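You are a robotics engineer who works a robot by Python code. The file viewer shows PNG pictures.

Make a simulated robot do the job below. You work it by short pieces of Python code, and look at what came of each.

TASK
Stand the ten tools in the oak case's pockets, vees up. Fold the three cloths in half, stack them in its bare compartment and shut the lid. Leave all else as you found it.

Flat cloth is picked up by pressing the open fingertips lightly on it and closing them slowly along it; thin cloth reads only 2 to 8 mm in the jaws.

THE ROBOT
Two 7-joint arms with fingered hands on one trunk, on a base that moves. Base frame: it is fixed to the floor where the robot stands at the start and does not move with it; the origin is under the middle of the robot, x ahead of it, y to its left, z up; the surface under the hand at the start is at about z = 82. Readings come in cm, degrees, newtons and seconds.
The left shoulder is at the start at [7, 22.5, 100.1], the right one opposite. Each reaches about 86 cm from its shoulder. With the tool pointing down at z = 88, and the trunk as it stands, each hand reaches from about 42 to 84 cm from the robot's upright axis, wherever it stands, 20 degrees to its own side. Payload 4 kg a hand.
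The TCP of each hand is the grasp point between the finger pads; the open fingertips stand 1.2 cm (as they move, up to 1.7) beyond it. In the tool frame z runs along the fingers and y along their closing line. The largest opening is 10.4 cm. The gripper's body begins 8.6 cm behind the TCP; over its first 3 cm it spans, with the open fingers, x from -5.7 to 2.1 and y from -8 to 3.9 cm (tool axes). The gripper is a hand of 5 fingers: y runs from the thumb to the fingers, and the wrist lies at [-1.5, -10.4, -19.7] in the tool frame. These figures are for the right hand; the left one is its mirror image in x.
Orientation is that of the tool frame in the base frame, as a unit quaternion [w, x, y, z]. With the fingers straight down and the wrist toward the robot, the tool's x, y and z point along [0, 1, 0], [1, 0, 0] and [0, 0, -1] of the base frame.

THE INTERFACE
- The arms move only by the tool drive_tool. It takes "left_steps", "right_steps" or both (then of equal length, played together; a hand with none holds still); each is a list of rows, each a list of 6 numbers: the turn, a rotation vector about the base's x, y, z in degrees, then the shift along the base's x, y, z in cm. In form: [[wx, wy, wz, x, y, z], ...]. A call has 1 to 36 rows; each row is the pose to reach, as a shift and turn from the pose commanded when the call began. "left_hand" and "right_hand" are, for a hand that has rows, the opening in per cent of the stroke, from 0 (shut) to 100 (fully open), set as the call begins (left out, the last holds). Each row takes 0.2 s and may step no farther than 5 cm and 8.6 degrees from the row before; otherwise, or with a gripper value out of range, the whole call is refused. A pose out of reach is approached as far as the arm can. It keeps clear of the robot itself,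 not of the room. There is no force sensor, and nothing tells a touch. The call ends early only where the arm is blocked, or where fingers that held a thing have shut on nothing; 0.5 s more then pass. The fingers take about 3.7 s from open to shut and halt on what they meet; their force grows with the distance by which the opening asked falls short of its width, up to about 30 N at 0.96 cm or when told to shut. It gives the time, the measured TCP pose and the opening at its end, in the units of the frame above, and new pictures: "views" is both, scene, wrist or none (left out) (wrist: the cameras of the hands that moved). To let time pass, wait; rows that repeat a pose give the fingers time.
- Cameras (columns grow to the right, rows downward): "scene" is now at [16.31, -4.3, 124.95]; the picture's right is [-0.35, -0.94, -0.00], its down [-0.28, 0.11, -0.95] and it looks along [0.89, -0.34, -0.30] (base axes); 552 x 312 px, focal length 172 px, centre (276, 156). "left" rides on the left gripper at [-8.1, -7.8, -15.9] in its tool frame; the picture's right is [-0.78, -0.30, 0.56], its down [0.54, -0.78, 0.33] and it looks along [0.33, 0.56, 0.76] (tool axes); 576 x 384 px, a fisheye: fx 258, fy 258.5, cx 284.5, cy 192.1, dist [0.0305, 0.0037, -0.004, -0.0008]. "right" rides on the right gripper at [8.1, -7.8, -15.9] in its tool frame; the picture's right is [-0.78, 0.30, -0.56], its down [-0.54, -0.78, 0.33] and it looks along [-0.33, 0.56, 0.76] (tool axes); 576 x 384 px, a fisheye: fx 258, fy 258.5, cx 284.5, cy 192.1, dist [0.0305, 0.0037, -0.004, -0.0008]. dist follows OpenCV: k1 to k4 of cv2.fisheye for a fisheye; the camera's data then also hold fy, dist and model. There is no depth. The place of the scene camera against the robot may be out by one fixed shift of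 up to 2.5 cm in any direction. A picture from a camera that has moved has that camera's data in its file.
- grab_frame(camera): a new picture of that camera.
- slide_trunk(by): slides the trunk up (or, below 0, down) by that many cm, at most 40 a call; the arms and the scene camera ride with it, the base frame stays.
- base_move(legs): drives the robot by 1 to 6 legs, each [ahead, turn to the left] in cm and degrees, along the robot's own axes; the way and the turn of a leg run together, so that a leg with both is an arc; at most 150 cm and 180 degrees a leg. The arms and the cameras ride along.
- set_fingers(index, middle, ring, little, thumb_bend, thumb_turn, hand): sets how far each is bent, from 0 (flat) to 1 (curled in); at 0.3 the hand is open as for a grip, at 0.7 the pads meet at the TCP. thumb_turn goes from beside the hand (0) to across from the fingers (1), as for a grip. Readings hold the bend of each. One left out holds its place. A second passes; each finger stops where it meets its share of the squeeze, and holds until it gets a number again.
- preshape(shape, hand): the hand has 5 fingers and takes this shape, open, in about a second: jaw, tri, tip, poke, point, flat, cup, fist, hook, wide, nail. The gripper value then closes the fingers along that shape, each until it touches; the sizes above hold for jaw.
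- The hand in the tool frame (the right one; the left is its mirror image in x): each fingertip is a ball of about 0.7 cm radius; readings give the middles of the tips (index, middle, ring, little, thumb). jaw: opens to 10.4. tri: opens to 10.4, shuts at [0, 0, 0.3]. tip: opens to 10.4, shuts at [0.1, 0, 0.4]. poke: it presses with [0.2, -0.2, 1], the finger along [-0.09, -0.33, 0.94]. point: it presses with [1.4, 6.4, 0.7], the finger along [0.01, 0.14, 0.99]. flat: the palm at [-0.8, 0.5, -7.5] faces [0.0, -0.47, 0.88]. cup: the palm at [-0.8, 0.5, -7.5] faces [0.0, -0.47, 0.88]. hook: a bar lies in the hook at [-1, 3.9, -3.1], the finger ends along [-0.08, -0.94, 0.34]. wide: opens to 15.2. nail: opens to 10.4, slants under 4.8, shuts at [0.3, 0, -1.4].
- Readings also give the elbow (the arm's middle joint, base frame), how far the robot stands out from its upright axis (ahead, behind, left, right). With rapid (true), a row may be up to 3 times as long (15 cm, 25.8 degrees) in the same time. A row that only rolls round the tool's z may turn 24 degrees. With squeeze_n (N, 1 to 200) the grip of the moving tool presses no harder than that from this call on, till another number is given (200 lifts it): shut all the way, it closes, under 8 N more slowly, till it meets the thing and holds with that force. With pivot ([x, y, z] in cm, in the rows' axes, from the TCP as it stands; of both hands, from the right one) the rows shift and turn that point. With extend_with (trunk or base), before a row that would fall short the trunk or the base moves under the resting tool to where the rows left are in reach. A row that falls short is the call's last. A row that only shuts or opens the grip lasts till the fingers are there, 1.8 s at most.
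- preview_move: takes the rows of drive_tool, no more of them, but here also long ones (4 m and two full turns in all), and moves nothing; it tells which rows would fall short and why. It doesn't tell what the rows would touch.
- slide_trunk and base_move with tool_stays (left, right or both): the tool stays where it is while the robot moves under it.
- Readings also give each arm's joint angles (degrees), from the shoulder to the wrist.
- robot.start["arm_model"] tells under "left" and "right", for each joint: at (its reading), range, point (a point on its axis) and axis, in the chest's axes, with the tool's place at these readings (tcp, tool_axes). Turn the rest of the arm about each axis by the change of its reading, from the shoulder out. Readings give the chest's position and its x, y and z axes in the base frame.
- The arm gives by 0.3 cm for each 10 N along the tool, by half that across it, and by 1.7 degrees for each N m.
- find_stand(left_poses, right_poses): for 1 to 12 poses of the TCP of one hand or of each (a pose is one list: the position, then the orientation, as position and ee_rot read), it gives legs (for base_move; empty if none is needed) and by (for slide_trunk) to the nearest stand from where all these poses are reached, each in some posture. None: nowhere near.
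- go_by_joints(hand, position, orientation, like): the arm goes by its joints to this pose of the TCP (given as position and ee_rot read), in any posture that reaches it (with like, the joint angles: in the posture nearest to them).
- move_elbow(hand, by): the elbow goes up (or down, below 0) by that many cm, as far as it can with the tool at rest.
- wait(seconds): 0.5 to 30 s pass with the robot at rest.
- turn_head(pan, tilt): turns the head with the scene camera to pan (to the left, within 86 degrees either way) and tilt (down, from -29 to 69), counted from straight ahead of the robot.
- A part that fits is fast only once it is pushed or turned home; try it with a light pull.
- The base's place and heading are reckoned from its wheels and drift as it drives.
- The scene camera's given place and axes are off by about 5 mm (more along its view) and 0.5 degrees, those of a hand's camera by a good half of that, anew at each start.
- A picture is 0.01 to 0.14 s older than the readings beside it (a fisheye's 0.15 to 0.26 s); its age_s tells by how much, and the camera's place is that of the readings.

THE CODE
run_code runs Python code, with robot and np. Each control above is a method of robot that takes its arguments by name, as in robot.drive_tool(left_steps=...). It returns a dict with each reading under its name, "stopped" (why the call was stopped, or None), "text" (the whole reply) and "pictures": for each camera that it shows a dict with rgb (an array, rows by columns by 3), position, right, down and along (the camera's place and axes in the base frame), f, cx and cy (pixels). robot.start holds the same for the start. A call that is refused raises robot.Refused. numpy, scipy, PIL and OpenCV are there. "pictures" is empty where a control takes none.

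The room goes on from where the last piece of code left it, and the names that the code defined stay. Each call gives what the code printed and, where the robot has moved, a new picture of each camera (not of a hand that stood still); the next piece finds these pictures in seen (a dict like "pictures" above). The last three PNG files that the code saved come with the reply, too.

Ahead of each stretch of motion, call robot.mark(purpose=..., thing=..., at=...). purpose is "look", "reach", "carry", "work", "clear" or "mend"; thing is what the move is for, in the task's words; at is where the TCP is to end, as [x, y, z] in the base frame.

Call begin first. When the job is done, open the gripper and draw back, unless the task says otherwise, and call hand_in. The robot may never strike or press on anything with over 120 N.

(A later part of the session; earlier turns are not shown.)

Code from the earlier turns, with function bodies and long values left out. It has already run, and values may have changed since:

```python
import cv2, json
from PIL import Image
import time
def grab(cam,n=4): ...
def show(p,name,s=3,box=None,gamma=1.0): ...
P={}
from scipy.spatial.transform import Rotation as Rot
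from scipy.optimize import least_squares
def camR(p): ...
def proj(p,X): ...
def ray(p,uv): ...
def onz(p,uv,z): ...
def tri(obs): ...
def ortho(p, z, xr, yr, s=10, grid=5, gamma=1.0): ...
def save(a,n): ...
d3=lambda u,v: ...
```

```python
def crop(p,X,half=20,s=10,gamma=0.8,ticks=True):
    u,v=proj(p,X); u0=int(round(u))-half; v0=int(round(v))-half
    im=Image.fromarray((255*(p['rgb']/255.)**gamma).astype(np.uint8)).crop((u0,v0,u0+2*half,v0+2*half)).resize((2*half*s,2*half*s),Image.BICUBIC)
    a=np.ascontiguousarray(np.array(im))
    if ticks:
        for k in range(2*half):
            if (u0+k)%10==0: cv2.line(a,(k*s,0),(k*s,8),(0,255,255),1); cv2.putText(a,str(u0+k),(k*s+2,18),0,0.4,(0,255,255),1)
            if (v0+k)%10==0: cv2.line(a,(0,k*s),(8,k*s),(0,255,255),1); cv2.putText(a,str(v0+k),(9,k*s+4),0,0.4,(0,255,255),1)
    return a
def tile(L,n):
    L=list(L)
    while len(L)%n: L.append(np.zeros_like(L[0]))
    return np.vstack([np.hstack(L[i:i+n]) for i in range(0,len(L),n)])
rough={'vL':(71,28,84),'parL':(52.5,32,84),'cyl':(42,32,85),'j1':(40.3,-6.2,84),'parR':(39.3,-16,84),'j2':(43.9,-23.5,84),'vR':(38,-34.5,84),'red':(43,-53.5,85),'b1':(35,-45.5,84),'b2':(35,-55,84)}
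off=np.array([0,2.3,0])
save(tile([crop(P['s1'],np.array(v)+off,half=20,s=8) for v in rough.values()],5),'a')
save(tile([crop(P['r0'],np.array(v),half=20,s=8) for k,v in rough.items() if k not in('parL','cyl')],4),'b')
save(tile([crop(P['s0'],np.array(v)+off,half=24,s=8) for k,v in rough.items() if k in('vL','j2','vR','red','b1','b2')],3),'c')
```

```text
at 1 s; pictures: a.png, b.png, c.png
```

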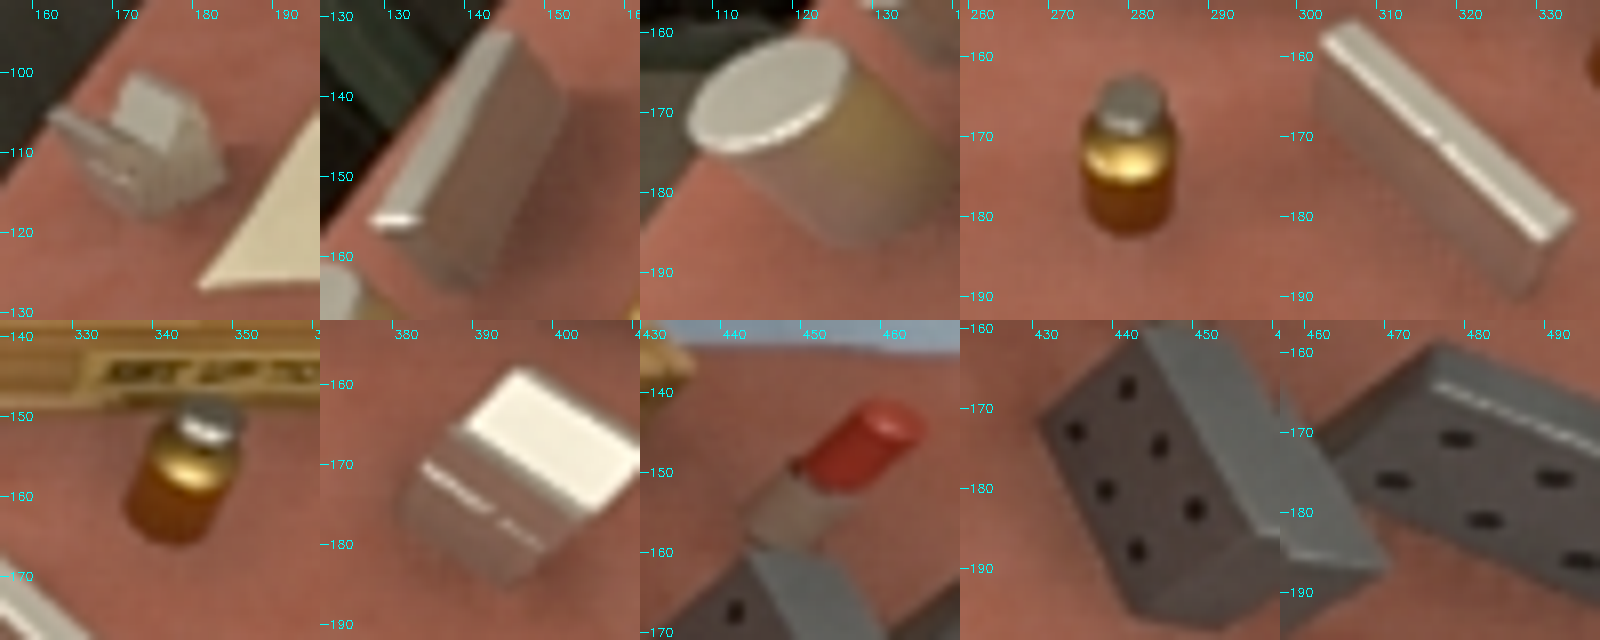

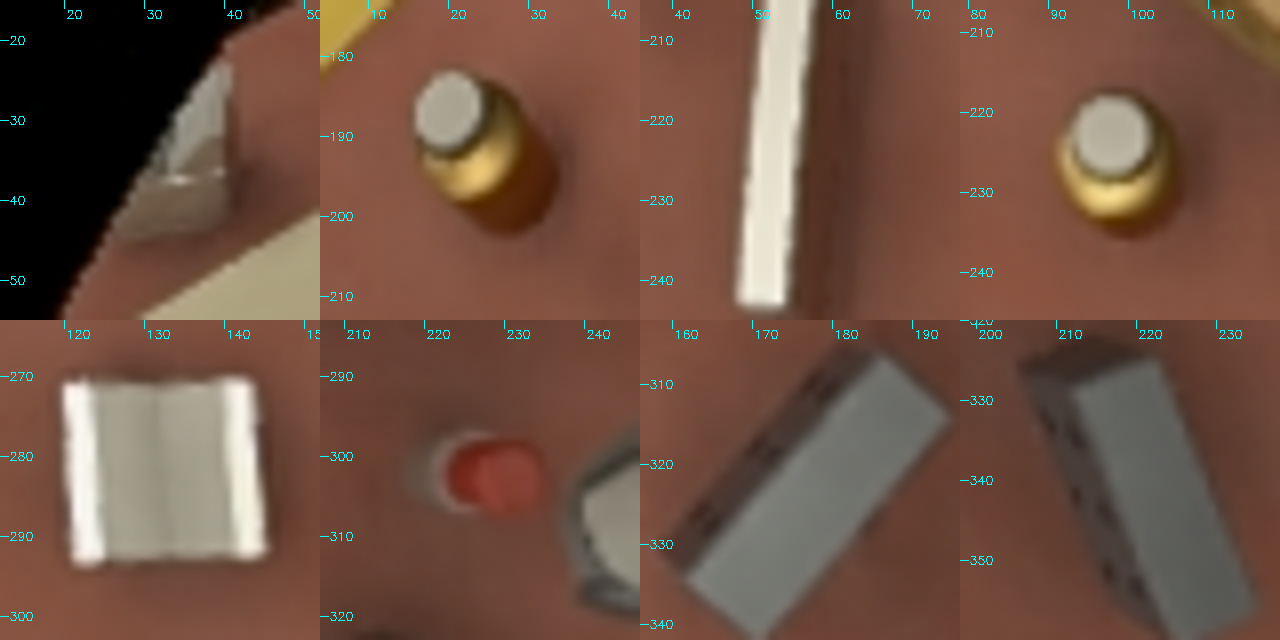

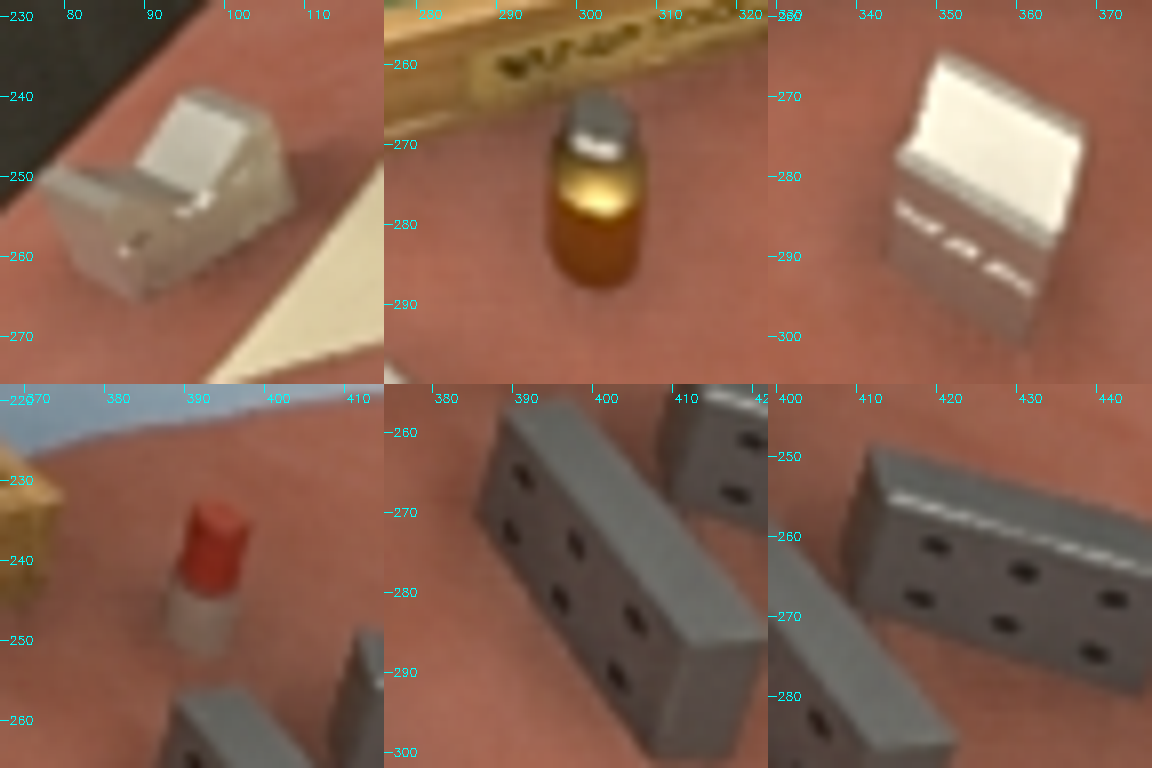

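```python
save(ortho(P['r0'],84.7,(48,82),(-36,-4),s=30,grid=2,gamma=0.6),'a')
save(ortho(P['l0'],84.7,(48,82),(-36,-4),s=30,grid=2,gamma=0.6),'b')
try:
    r=robot.preview_move(right_steps=[[0,0,0,-9,-4,-33]])
    print(r['text']); print(r.keys())
except Exception as e: print(e)
```

```text
every row is in reach
right fingertips at the last pose, as now bent (base frame): [[41.3, -45.2, 88.1], [41.4, -46.9, 88.0], [41.4, -48.6, 88.4], [41.2, -50.1, 90.3], [29.6, -45.8, 88.2]]
dict_keys(['stopped', 'text', 'every row is in reach', 'right fingertips at the last pose, as now bent (base frame)', 'pictures'])
at 1 s; pictures: scene, a.png, b.png
```

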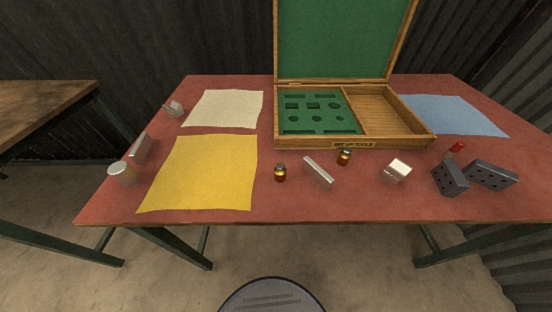

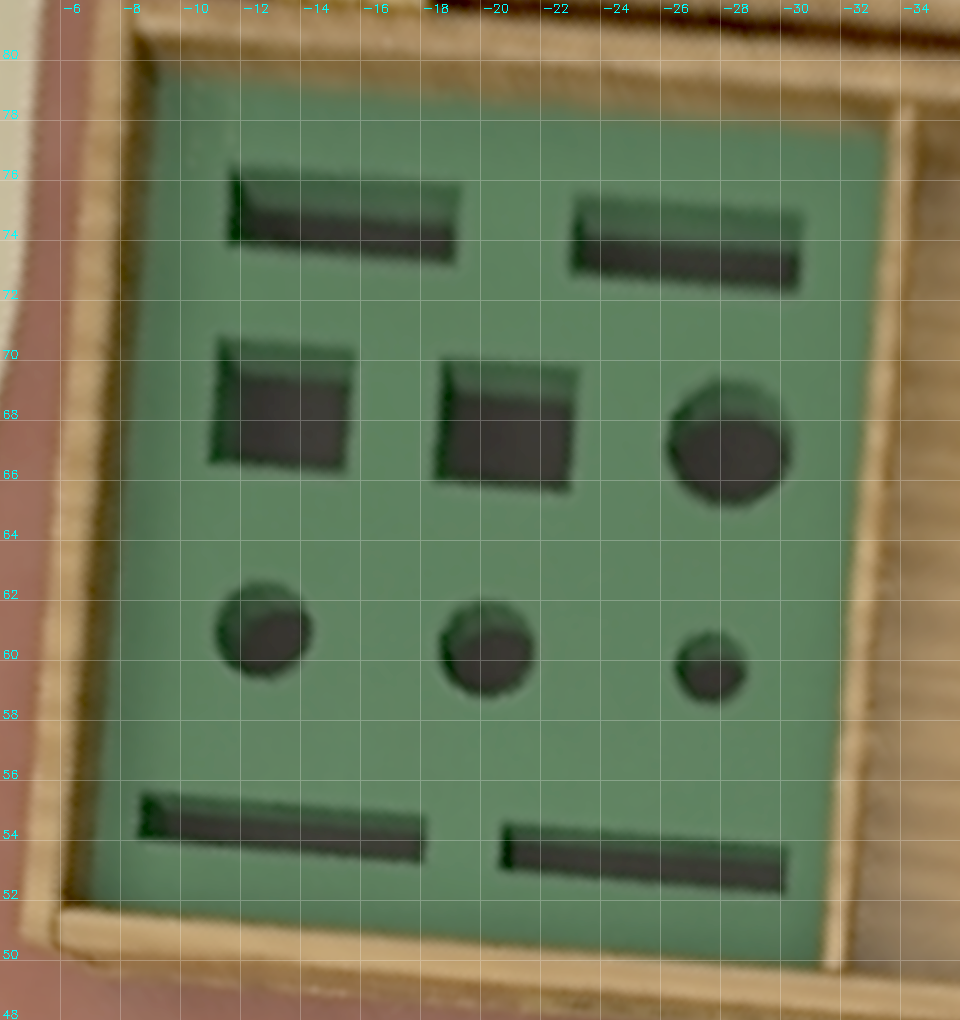

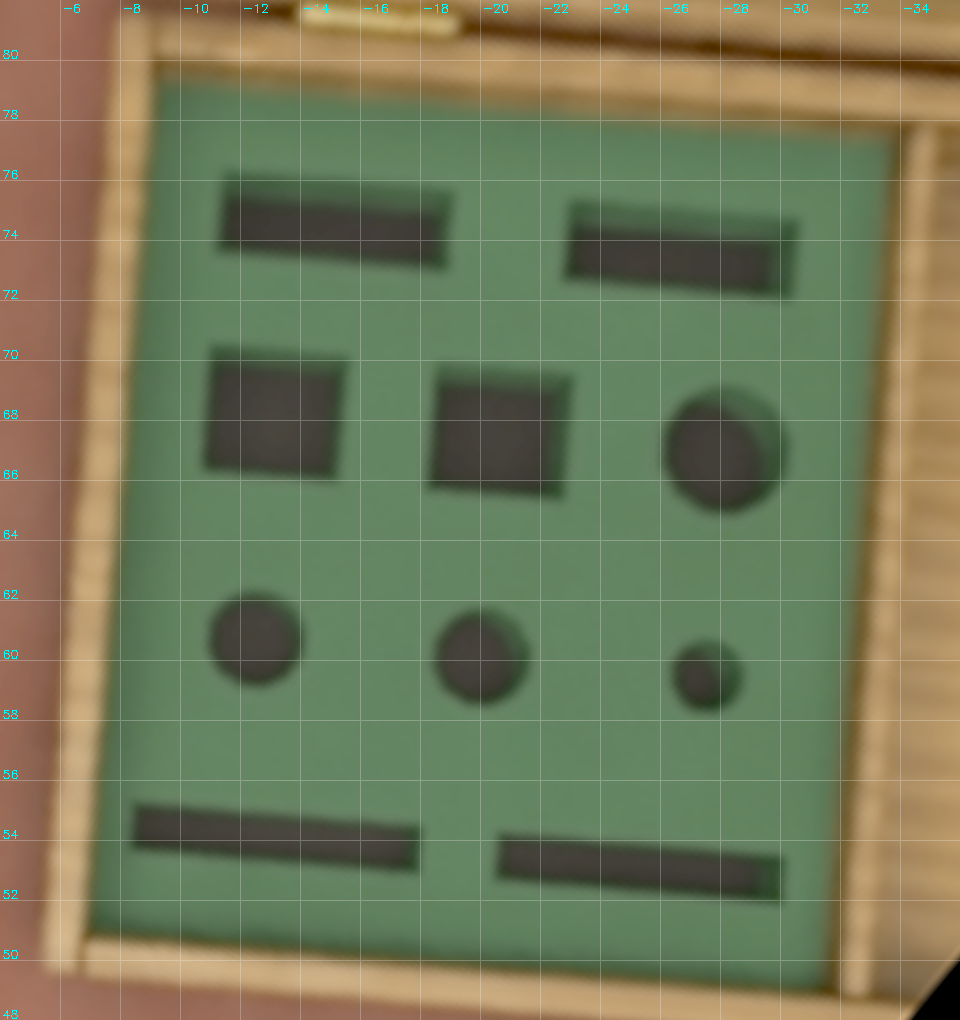

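```python
from scipy.ndimage import map_coordinates, gaussian_filter
for k in P: P[k]['cam']={'s':'scene','l':'left','r':'right'}[k[0]]
CAL={'left':np.zeros(6),'right':np.zeros(6),'scene':np.zeros(6)}
SH=np.array([0,-2.3,0.])
def cal(p,c=None,extra=None):
    c=(CAL[p['cam']] if c is None else c).copy()
    if extra is not None: c=c+extra
    elif 'extra' in p: c=c+p['extra']
    R=camR(p); q=dict(p)
    q['position']=np.array(p['position'])+(R.T@c[:3] if p['cam']!='scene' else c[:3])
    R2=Rot.from_rotvec(np.radians(c[3:])).as_matrix()@R
    q['right'],q['down'],q['along']=R2
    return q
CAL['scene'][:3]=SH
def Rz(a):
    a=np.radians(a); return np.array([[np.cos(a),-np.sin(a),0],[np.sin(a),np.cos(a),0],[0,0,1]])
# pockets in the case frame (u depth, v left); rect: u,v,du,dv ; round: u,v,d
CASE=np.array([60.2,-20.15,84.7,-4.8])
def c2b(u,v,dz=0,C=None):
    C=CASE if C is None else C
    return C[:3]+Rz(C[3])@np.array([u,v,dz])
def b2c(X,C=None):
    C=CASE if C is None else C
    return Rz(-C[3])@(np.array(X)-C[:3])
PK={}
for n,(x,y,*d) in {'bL':(74.7,-15.35,2.7,7.7),'bR':(73.75,-26.8,2.7,7.7),'vL':(68.35,-13.3,4.2,4.6),'vR':(67.7,-20.8,4.2,4.6),'cyl':(67.1,-28.25,4.2),'jL':(60.85,-12.65,3.2),'jR':(60.2,-20.15,3.2),'red':(59.6,-27.6,2.4),'pL':(54.25,-13.3,1.5,9.6),'pR':(53.25,-25.4,1.5,9.6)}.items():
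    PK[n]=np.array([*b2c([x,y,84.7])[:2],*d])
def pk_pts(k,C):
    # returns points and inward normals (3D)
    if len(k)==3:
        a=np.linspace(0,2*np.pi,20,endpoint=False); n=-np.stack([np.cos(a),np.sin(a),0*a],1)
        X=np.array([k[0],k[1],0])-n*k[2]/2
    else:
        X=[];n=[]
        for ax in (0,1):
            L=k[3-ax]; m=3 if L<3.5 else (5 if L<6 else 9)
            t=np.linspace(-L/2+0.45,L/2-0.45,m)
            for sg in(-1,1):
                for tt in t:
                    x=np.array([k[0],k[1],0.]); x[ax]+=sg*k[2+ax]/2; x[1-ax]+=tt; X.append(x)
                    nn=np.zeros(3); nn[ax]=-sg; n.append(nn)
        X=np.array(X); n=np.array(n)
    R=Rz(C[3]); return X@R.T+C[:3], n@R.T
def img_normals(q,X,N=None,T=None):
    if T is None: T=np.cross(N,[0,0,1.])
    uv=proj(q,X); t=proj(q,X+0.05*T)-uv; t/=np.linalg.norm(t,axis=1,keepdims=True)+1e-12
    n=np.stack([-t[:,1],t[:,0]],1)
    if N is not None:
        s=np.sign(((proj(q,X+0.05*N)-uv)*n).sum(1)); n*=s[:,None]
    return uv,n,t
def profile(img,uv,n,t,w,st=0.2):
    ds=np.arange(-w,w+1e-6,st); out=0
    for e in(-0.7,0,0.7):
        pts=uv[:,None,:]+ds[None,:,None]*n[:,None,:]+e*t[:,None,:]-0.5
        out=out+np.stack([map_coordinates(img[...,c],[pts[...,1],pts[...,0]],order=3,mode='nearest',prefilter=False) for c in range(img.shape[2])],-1)/3
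    return ds,out
def pre(p):
    if 'sp' not in p:
        from scipy.ndimage import spline_filter
        a=p['rgb'].astype(float)
        p['sp']=np.stack([spline_filter(gaussian_filter(a[...,c],0.5),3) for c in range(3)],-1)
    return p['sp']
def pk_edges(p,q,k,C,w=2.0):
    X,N=pk_pts(k,C); uv,n,t=img_normals(q,X,N)
    ds,pr=profile(pre(p),uv,n,t,w+1)
    g=-np.gradient(pr[...,1],ds,axis=1); res=[];ok=[]
    for i in range(len(X)):
        gi=g[i]; j=[a for a in range(5,len(ds)-5) if gi[a]>=gi[a-1] and gi[a]>gi[a+1] and gi[a]>max(2.0,0.35*gi[5:-5].max())]
        if not j: res.append(0); ok.append(False); continue
        a=j[0]; d=ds[a]+0.2*0.5*(gi[a-1]-gi[a+1])/(gi[a-1]-2*gi[a]+gi[a+1])
        o=pr[i,max(a-8,0)]; ins=pr[i,min(a+7,len(ds)-1)]
        good=o[1]>1.3*o[0] and o[1]>1.25*o[2] and o[1]>45 and 3<uv[i,0]<p['rgb'].shape[1]-3 and 3<uv[i,1]<p['rgb'].shape[0]-3
        res.append(d); ok.append(good)
    return uv+np.array(res)[:,None]*n,n,np.array(ok)
def draw(p,pts,box,s=6,gamma=0.7,cols=((255,0,255),(0,255,255),(255,255,0),(0,255,0))):
    im=Image.fromarray((255*(p['rgb']/255.)**gamma).astype(np.uint8)).crop(box); im=im.resize((im.width*s,im.height*s),Image.BICUBIC); a=np.ascontiguousarray(np.array(im))
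    for L,c in zip(pts,cols*5):
        for u,v in L:
            if np.isfinite(u) and abs(u)<5000 and abs(v)<5000: cv2.circle(a,(int((u-box[0])*s),int((v-box[1])*s)),1,c,-1)
    return a
# coarse scene alignment from hand-picked points
pts_s1={'jL':(879,356),'jR':(949,355),'red':(1019,355),'cyl':(1003,317)}
pts_s0={'jL':(733,710),'jR':(804,694),'red':(869,681),'cyl':(849,640)}
W={'cream far right':([85.4,-3.7,82],(791,272),(640,620)),'cream near right':([60.35,-0.2,82],(768,387),(607,772)),'yellow far right':([57.4,-0.6,82],(772,404),(610,798)),'cfl':([88.9,21,82],(616,268),(437,645))}
def f(c):
    r=[]
    for pp,pts,j in((P['s1'],pts_s1,1),(P['s0'],pts_s0,2)):
        q=cal(pp,c)
        for n,uv in pts.items(): r+=list(proj(q,c2b(*PK[n][:2]))-np.array(uv)/3)
        for n,w in W.items(): r+=list(proj(q,w[0])-np.array(w[j])/3)
    return np.r_[r,c[3:]/0.5*0.3]
s=least_squares(f,CAL['scene']); print(s.x.round(2),np.abs(s.fun).max()); CAL['scene']=s.x
```

```text
[ 0.89 -2.33 -1.04  0.04  0.12 -0.16] 0.9475012623426551
at 1 s; pictures: none, as the robot has not moved
```

```python
PKN=list(PK)
def bundle(views,iters=3,free=PKN,skip={},pts=[],vs=(0.04,0.04),verbose=True):
    global CASE
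    for it in range(iters):
        obs=[]
        for vn in views:
            p=P[vn]; q=cal(p)
            for n in PKN:
                if n in skip.get(vn,[]): continue
                e,nn,ok=pk_edges(p,q,PK[n],CASE,w=2.0 if it==0 else 1.4)
                if ok.sum()>3: obs.append((vn,n,e,nn,ok))
        sizes=[len(PK[n]) for n in PKN]
        x0=np.r_[CASE,np.concatenate([PK[n] for n in PKN]),CAL['left'],CAL['right'],CAL['scene'],np.concatenate([P[v].get('extra',np.zeros(6)) for v in views]),np.concatenate([x[0] for x in pts]) if pts else []]
        def unpack(x):
            C=x[:4]; i=4; K={}
            for n,s in zip(PKN,sizes): K[n]=x[i:i+s]; i+=s
            c={'left':x[i:i+6],'right':x[i+6:i+12],'scene':x[i+12:i+18]}; i+=18
            ex={v:x[i+6*j:i+6*j+6] for j,v in enumerate(views)}; i+=6*len(views)
            return C,K,c,ex,x[i:].reshape(-1,3)
        def f(x):
            C,K,c,ex,XP=unpack(x); Q={v:cal(P[v],c[P[v]['cam']],ex[v]) for v in views}; r=[]
            for vn,n,e,nn,ok in obs:
                X,N=pk_pts(K[n],C); r.append((((proj(Q[vn],X)-e)*nn).sum(1))[ok]/0.4)
            for X,(x_,o) in zip(XP,pts):
                for vn,uv in o.items(): r.append((proj(Q[vn],X)-np.array(uv))/0.5)
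            pr=[c['left'][:3]/0.3,c['left'][3:]/0.3,c['right'][:3]/0.3,c['right'][3:]/0.3,c['scene'][:3]/2,c['scene'][3:]/0.5,K['jR'][:2]/0.001]
            for v in views:
                k=2 if P[v]['cam']=='scene' else 1
                pr+= [ex[v][:3]/vs[0]/k,ex[v][3:]/vs[1]/k]
            pr.append([(K['jL'][0]-K['red'][0])/0.003])
            return np.concatenate(r+pr)
        s=least_squares(f,x0,loss='soft_l1',f_scale=1.5,max_nfev=15)
        C,K,c,ex,XP=unpack(s.x); CASE=C.copy(); PK.update({n:K[n].copy() for n in K}); CAL.update({k:v.copy() for k,v in c.items()})
        for v in views: P[v]['extra']=ex[v].copy()
        for X,pt in zip(XP,pts): pt[0][:]=X
    if verbose:
        print('rms',np.sqrt(np.mean(s.fun**2))*0.4,'CASE',CASE.round(3))
        for n in PKN: print(n,PK[n].round(2),c2b(*PK[n][:2]).round(2))
        for k in CAL: print(k,CAL[k].round(2))
        for v in views: print(v,P[v]['extra'].round(2))
    return obs
D=lambda u,v:(u/3,v/3)
TP=[[np.array([85.4,-3.7,82.]),{'l0':D(1109,519),'r0':D(427,191),'s1':D(791,272),'s0':D(640,620)}],
[np.array([60.35,-.2,82.]),{'l0':D(1222,822),'r0':D(203,339),'s1':D(768,387),'s0':D(607,772)}],
[np.array([88.9,21,82.]),{'l0':D(857,641),'r0':D(279,62),'s1':D(616,268),'s0':D(437,645)}],
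[np.array([57.4,-.6,82.]),{'l0':D(1248,855),'r0':D(181,369),'s1':D(772,404),'s0':D(610,798)}],
[np.array([40.3,-6.2,87.]),{'l0':D(1435,1058),'r0':(20.1,186.8),'s1':(280.4,166.0)}],
[np.array([43.9,-23.5,87.]),{'l0':D(1654,847),'r0':(98.0,222.4),'s1':(347.1,150.3),'s0':(301.6,266.3)}],
[np.array([52.5,-54.6,82.]),{'r0':D(726,800)}] ]
TP=TP[:-1]
TP.append([np.array([77,-58.5,82.]),{'l0':D(1654,238),'r0':D(860,579),'s0':D(997,577)}])
t=time.time()
obs=bundle(['l0','r0','s0','s1'],pts=TP,skip={'s1':['pL','pR']}); print(time.time()-t)
for x in TP: print(x[0].round(2))
def showfit(vn,obs,s=6,name='a'):
    q=cal(P[vn]); M=np.vstack([proj(q,pk_pts(PK[n],CASE)[0]) for n in PKN]); E=np.vstack([e[ok] for v,n,e,nn,ok in obs if v==vn])
    box=(int(M[:,0].min()-8),int(M[:,1].min()-8),int(M[:,0].max()+8),int(M[:,1].max()+8))
    save(draw(P[vn],[M,E],box,s),name)
showfit('r0',obs,6,'a'); showfit('s0',obs,10,'b')
```

```text
rms 0.11987362164537084 CASE [ 60.018 -19.999  85.557  -4.678]
bL [13.86  5.95  2.67  7.63] [ 74.32 -15.2   85.56]
bR [13.85 -5.41  2.68  7.62] [ 73.38 -26.52  85.56]
vL [7.42 7.43 4.13 4.55] [ 68.02 -13.2   85.56]
vR [7.41 0.02 4.14 4.54] [ 67.41 -20.59  85.56]
cyl [ 7.41 -7.39  4.15] [ 66.8  -27.97  85.56]
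jL [-0.    7.42  3.14] [ 60.62 -12.61  85.56]
jR [-0.    0.    3.16] [ 60.02 -20.    85.56]
red [-0.   -7.4   2.34] [ 59.41 -27.37  85.56]
pL [-6.43  6.22  1.59  9.5 ] [ 54.11 -13.27  85.56]
pR [-6.44 -5.73  1.58  9.47] [ 53.14 -25.18  85.56]
left [ 0.16 -0.06  0.05 -0.03 -0.03  0.03]
right [-0.09 -0.09 -0.19 -0.22  0.15  0.05]
scene [ 1.19 -2.31 -0.37  0.24  0.06 -0.11]
l0 [ 0. -0.  0. -0. -0.  0.]
r0 [-0. -0. -0. -0.  0.  0.]
s0 [-0.02 -0.06  0.04 -0.05 -0.02 -0.  ]
s1 [ 0.02  0.05 -0.04  0.06  0.02 -0.  ]
6.705279350280762
[84.79 -3.9  82.93]
[60.15 -0.31 82.74]
[88.36 20.71 82.82]
[57.24 -0.77 82.65]
[40.35 -6.23 87.55]
[ 43.97 -23.3   87.62]
[ 76.73 -57.96  82.98]
at 1 s; pictures: a.png, b.png
```

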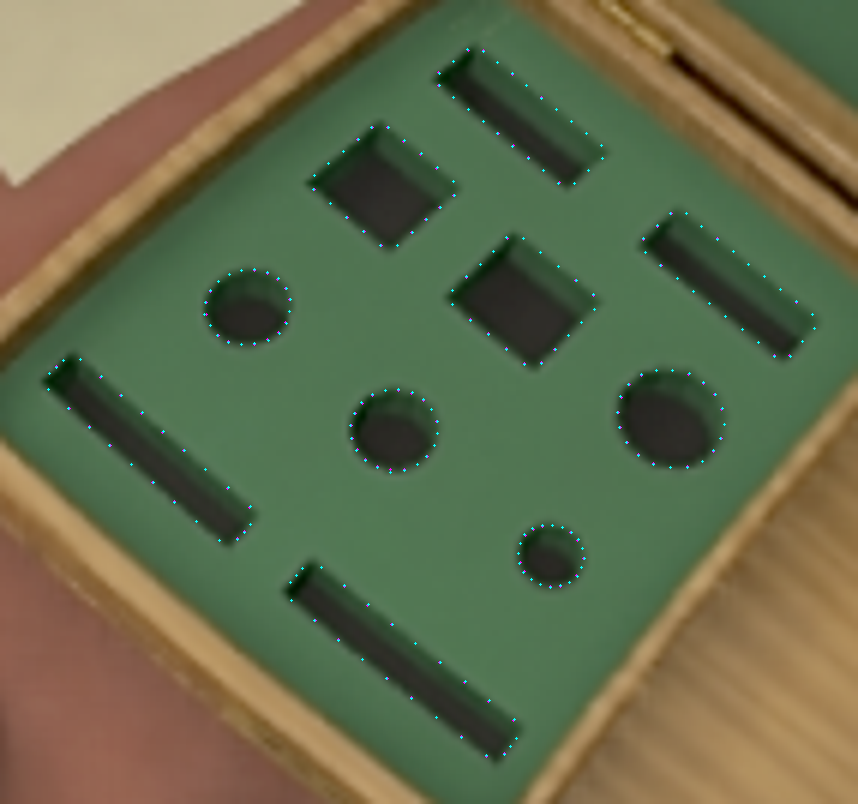

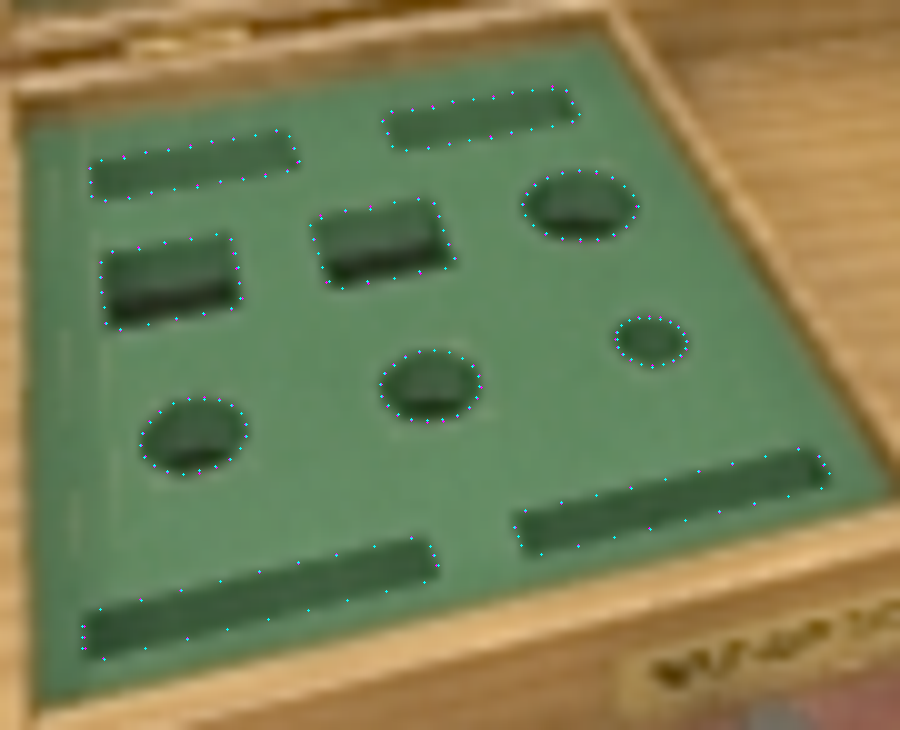

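```python
# generic solids: list of edges (A,B,[face normals]) in the object's frame, origin at the bottom middle
def box_pts(L,Wd,H,m=0.35,step=0.7,vee=None):
    # L along local x, Wd along local y.  returns X,T,N1,N2
    out=[]
    def edge(A,B,n1,n2):
        A=np.array(A,float);B=np.array(B,float); out.append((A,B,np.array(n1,float),np.array(n2,float)))
    a,b=L/2,Wd/2
    for z,nz in((H,1),(0,-1)):
        for s in(-1,1):
            if not(vee and nz==1): edge((s*a,-b,z),(s*a,b,z),(s,0,0),(0,0,nz))
            edge((-a,s*b,z),(a,s*b,z),(0,s,0),(0,0,nz))
    for s in(-1,1):
        for t in(-1,1): edge((s*a,t*b,0),(s*a,t*b,H),(s,0,0),(0,t,0))
    if vee:
        w=b-vee
        for t in(-1,1):
            edge((-a,t*w,H),(a,t*w,H),(0,0,1),(0,-t,1))
            for s in(-1,1): edge((s*a,t*w,H),(s*a,0,H-w),(s,0,0),(0,-t,1))
    return out
def model_pts(kind,d,camo,cnt=None):
    # camo: camera position in the object frame. returns X,T,visible
    X=[];T=[];V=[]
    if kind in('box','vee'):
        for A,B,n1,n2 in box_pts(d[0],d[1],d[2],vee=d[3] if kind=='vee' else None):
            L=np.linalg.norm(B-A); t=(B-A)/L
            for s in np.linspace(0.16,0.84,5):
                x=A+s*(B-A); c=(camo-x)/np.linalg.norm(camo-x); f1=c@n1/np.linalg.norm(n1); f2=c@n2/np.linalg.norm(n2)
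                X.append(x);T.append(t);V.append(max(f1,f2)>0.12)
    else:
        # stack of cylinders: list of (r,z0,z1,top visible)
        if kind=='cyl': st=[(d[0]/2,0,d[1],1,1)]
        elif kind=='red': st=[(d[0]/2,0,d[3],0,1),(d[2]/2,d[3],d[1],1,0)]
        elif kind=='jack': st=[(d[0]/2,0,d[3],0,1),(d[2]/2,d[1]-0.5,d[1],1,-1)]
        ph=np.arctan2(camo[1],camo[0]); dist=np.hypot(camo[0],camo[1])
        for r,z0,z1,top,bot in st:
            al=np.arccos(min(r/dist,1))
            for a in np.linspace(0,2*np.pi,16,endpoint=False):
                u=np.array([np.cos(ph+a),np.sin(ph+a),0]); t=np.array([-u[1],u[0],0])
                if top: X.append(u*r+[0,0,z1]);T.append(t);V.append(True)
                if bot==1: X.append(u*r+[0,0,z0]);T.append(t);V.append(np.cos(a)>np.cos(al)+0.05 and dist>3)
            if bot>=0:
                for sg in(-1,1):
                    u=np.array([np.cos(ph+sg*al),np.sin(ph+sg*al),0])
                    for s in np.linspace(.15,.85,5): X.append(u*r+[0,0,z0+s*(z1-z0)]);T.append(np.array([0,0,1.]));V.append(dist>8)
    return np.array(X),np.array(T),np.array(V)
def obj_world(kind,d,R,t,q):
    camo=R.T@(np.array(q['position'])-t); X,T,V=model_pts(kind,d,camo); return X@R.T+t,T@R.T,V
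def find_edges(p,q,X,T,w=1.6,thr=4):
    uv,n,t=img_normals(q,X,T=T); ds,pr=profile(pre(p),uv,n,t,w+0.6)
    g=np.linalg.norm(np.gradient(pr,ds,axis=1),axis=2); res=np.zeros(len(X)); ok=np.zeros(len(X),bool)
    H,Wd=p['rgb'].shape[:2]
    for i in range(len(X)):
        gi=g[i]; j=[a for a in range(3,len(ds)-3) if gi[a]>=gi[a-1] and gi[a]>gi[a+1] and gi[a]>thr]
        if not j or not(2<uv[i,0]<Wd-2 and 2<uv[i,1]<H-2): continue
        a=max(j,key=lambda a:np.sqrt(gi[a])*np.exp(-0.5*(ds[a]/w)**2))
        res[i]=ds[a]+0.1*(gi[a-1]-gi[a+1])/(gi[a-1]-2*gi[a]+gi[a+1]); ok[i]=True
    return uv+res[:,None]*n,n,ok
ZT=82.7
OB={'b1':dict(kind='box',d=[2.5,7.5,5.0],p=[35.2,-45.3,76]),
'b2':dict(kind='box',d=[2.5,7.5,5.0],p=[34.9,-55,-46]),
'parR':dict(kind='box',d=[1.3,9.3,3.4],p=[39.8,-15.8,-59]),
'parL':dict(kind='box',d=[1.3,9.3,3.4],p=[52.5,31.5,-88]),
'vR':dict(kind='vee',d=[4.0,4.4,3.6,0.5],p=[38.1,-34.3,29]),
'vL':dict(kind='vee',d=[4.0,4.4,3.6,0.5],p=[71.4,28,45]),
'j1':dict(kind='jack',d=[3.0,5,2.0,3],p=[40.35,-6.23,0]),
'j2':dict(kind='jack',d=[3.0,5,2.0,3],p=[43.97,-23.3,0]),
'red':dict(kind='red',d=[2.2,6,1.8,3],p=[42.8,-53,0]),
'cyl':dict(kind='cyl',d=[4.0,6],p=[43,31.5,0])}
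def overlay(n,vns,half=24,s=8):
    o=OB[n]; L=[]
    for vn in vns:
        p=P[vn]; q=cal(p); t=np.array([o['p'][0],o['p'][1],o.get('z',ZT)]); X,T,V=obj_world(o['kind'],o['d'],Rz(o['p'][2]),t,q)
        u,v=proj(q,t+[0,0,2.3]); box=(int(u)-half,int(v)-half,int(u)+half,int(v)+half)
        L.append(draw(p,[proj(q,X[V])],box,s,cols=((0,255,255),)))
    return L
VW={'b1':['r0','s0','s1'],'b2':['r0','s0','s1'],'parR':['r0','l0','s1'],'parL':['l0','s1'],'vR':['r0','s0','s1'],'vL':['s0','s1'],'j1':['r0','l0','s1'],'j2':['r0','l0','s0','s1'],'red':['r0','s0','s1'],'cyl':['s1']}
L=sum([overlay(n,VW[n],28,5) for n in OB],[]); save(tile(L,6),'a')
```

```text
at 1 s; pictures: a.png
```

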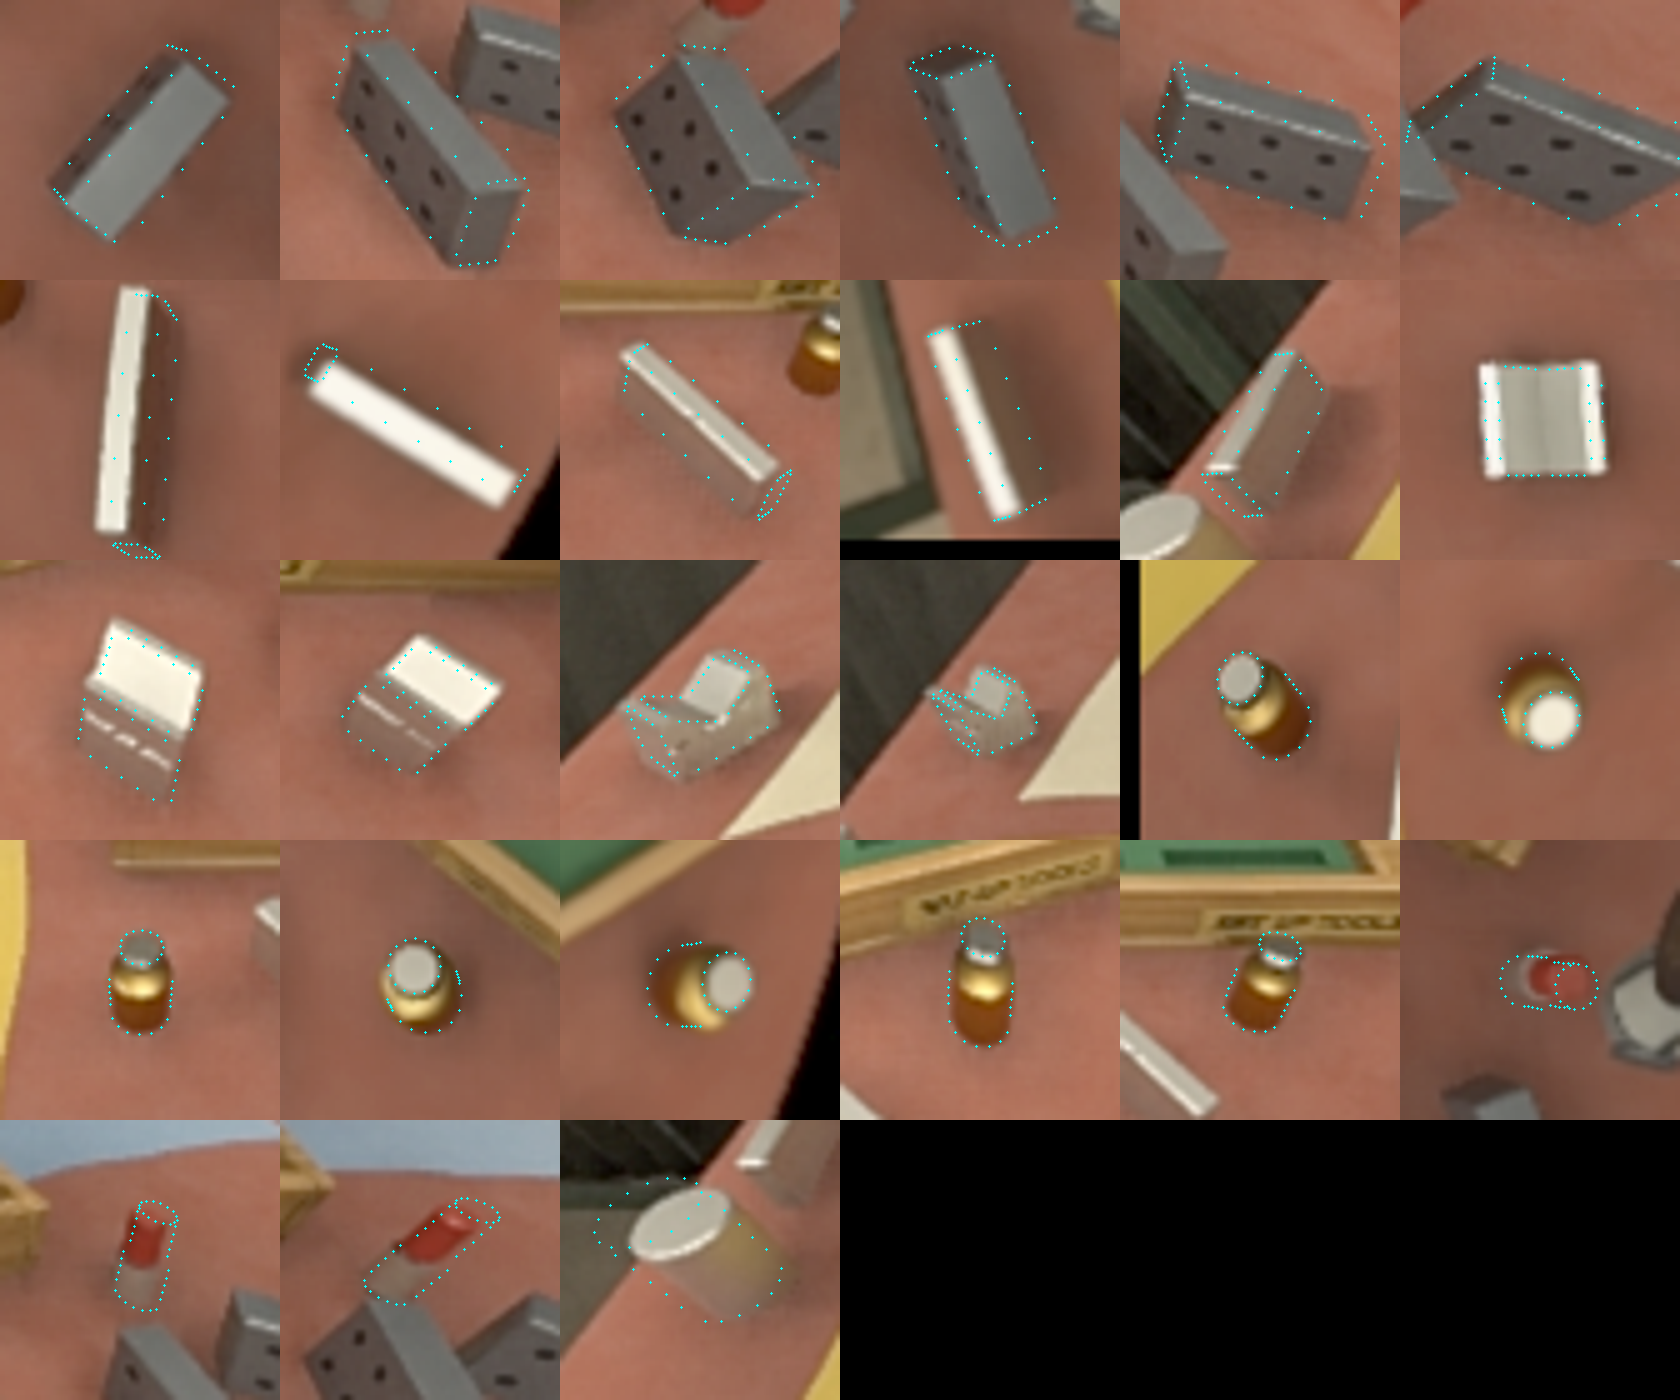

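```python
def fit_obj(n,vns,freed=True,freez=False,ws=(2.5,1.8,1.3,1.0),dsig=0.3,verbose=True,masks={}):
    o=OB[n]; d0=np.array(o['d'],float); nd=len(d0)
    x=np.r_[o['p'],o.get('z',ZT),d0].astype(float); xi=x.copy()
    Q={v:cal(P[v]) for v in vns}
    for w in ws:
        obs=[]
        for v in vns:
            X,T,V=obj_world(o['kind'],x[4:],Rz(x[2]),np.r_[x[:2],x[3]],Q[v]); e,nn,ok=find_edges(P[v],Q[v],X,T,w)
            ok&=V
            if v in masks: ok&=masks[v](e)
            obs.append((v,e,nn,ok))
        def f(y):
            r=[]
            for v,e,nn,ok in obs:
                X,T,V=obj_world(o['kind'],y[4:],Rz(y[2]),np.r_[y[:2],y[3]],Q[v]); r.append(((proj(Q[v],X)-e)*nn).sum(1)[ok]/0.4)
            r+=[(y[4:]-d0)/(dsig if freed else 0.001),[(y[3]-xi[3])/(0.5 if freez else 0.001),(y[2]-xi[2])/(10 if o['kind'] in('box','vee') else 0.01)]]
            return np.concatenate(r)
        s=least_squares(f,x,loss='cauchy',f_scale=1.5,max_nfev=20); x=s.x
    o['p']=list(x[:3]); 
    if freed: o['d']=list(x[4:])
    if freez: o['z']=x[3]
    if verbose: print(n,x.round(2),'med',np.median(np.abs(s.fun)).round(2),'n',[ok.sum() for *_,ok in obs])
OB['b1'].update(d=[2.4,7.4,4.6],p=[35,-45.2,76]); OB['b2'].update(d=[2.4,7.4,4.6],p=[34.9,-54.8,-46])
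OB['parR']['p']=[39.6,-15.3,-59]; OB['red'].update(d=[2.1,5.0,1.7,2.6],p=[43,-53.2,0]); OB['cyl'].update(d=[3.9,5,],p=[43,30.8,0]); OB['vR']['d'][2]=4; OB['vL']['d'][2]=4; OB['vL']['p']=[71.2,28.2,40]
for n in OB: fit_obj(n,VW[n],dsig=0.1 if n=='cyl' else 0.3)
L=sum([overlay(n,VW[n],28,5) for n in OB],[]); save(tile(L,6),'a')
```

```text
b1 [ 35.   -45.06  72.18  82.7    2.39   7.22   4.71] med 0.54 n [np.int64(34), np.int64(45), np.int64(44)]
b2 [ 35.04 -54.78 -45.88  82.7    2.37   7.28   4.75] med 0.53 n [np.int64(45), np.int64(44), np.int64(41)]
parR [ 39.77 -15.2  -59.3   82.7    1.26   9.15   3.58] med 0.5 n [np.int64(40), np.int64(29), np.int64(45)]
parL [ 52.58  31.11 -86.58  82.7    1.33   9.27   3.59] med 0.55 n [np.int64(30), np.int64(44)]
vR [ 38.13 -34.17  31.86  82.7    4.     4.4    4.08   0.61] med 0.32 n [np.int64(40), np.int64(41), np.int64(35)]
vL [70.92 27.89 48.89 82.7   4.09  4.35  3.97  0.55] med 0.51 n [np.int64(65), np.int64(62)]
j1 [40.34 -6.28 -0.   82.7   2.86  5.1   1.76  3.  ] med 0.32 n [np.int64(33), np.int64(33), np.int64(33)]
j2 [ 43.87 -23.39   0.    82.7    2.87   5.09   1.7    3.  ] med 0.35 n [np.int64(33), np.int64(31), np.int64(33), np.int64(33)]
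red [ 43.08 -52.83   0.    82.7    1.99   5.3    1.77   2.6 ] med 0.6 n [np.int64(40), np.int64(42), np.int64(43)]
cyl [42.89 30.48  0.   82.7   4.01  5.28] med 0.61 n [np.int64(33)]
at 1 s; pictures: a.png
```

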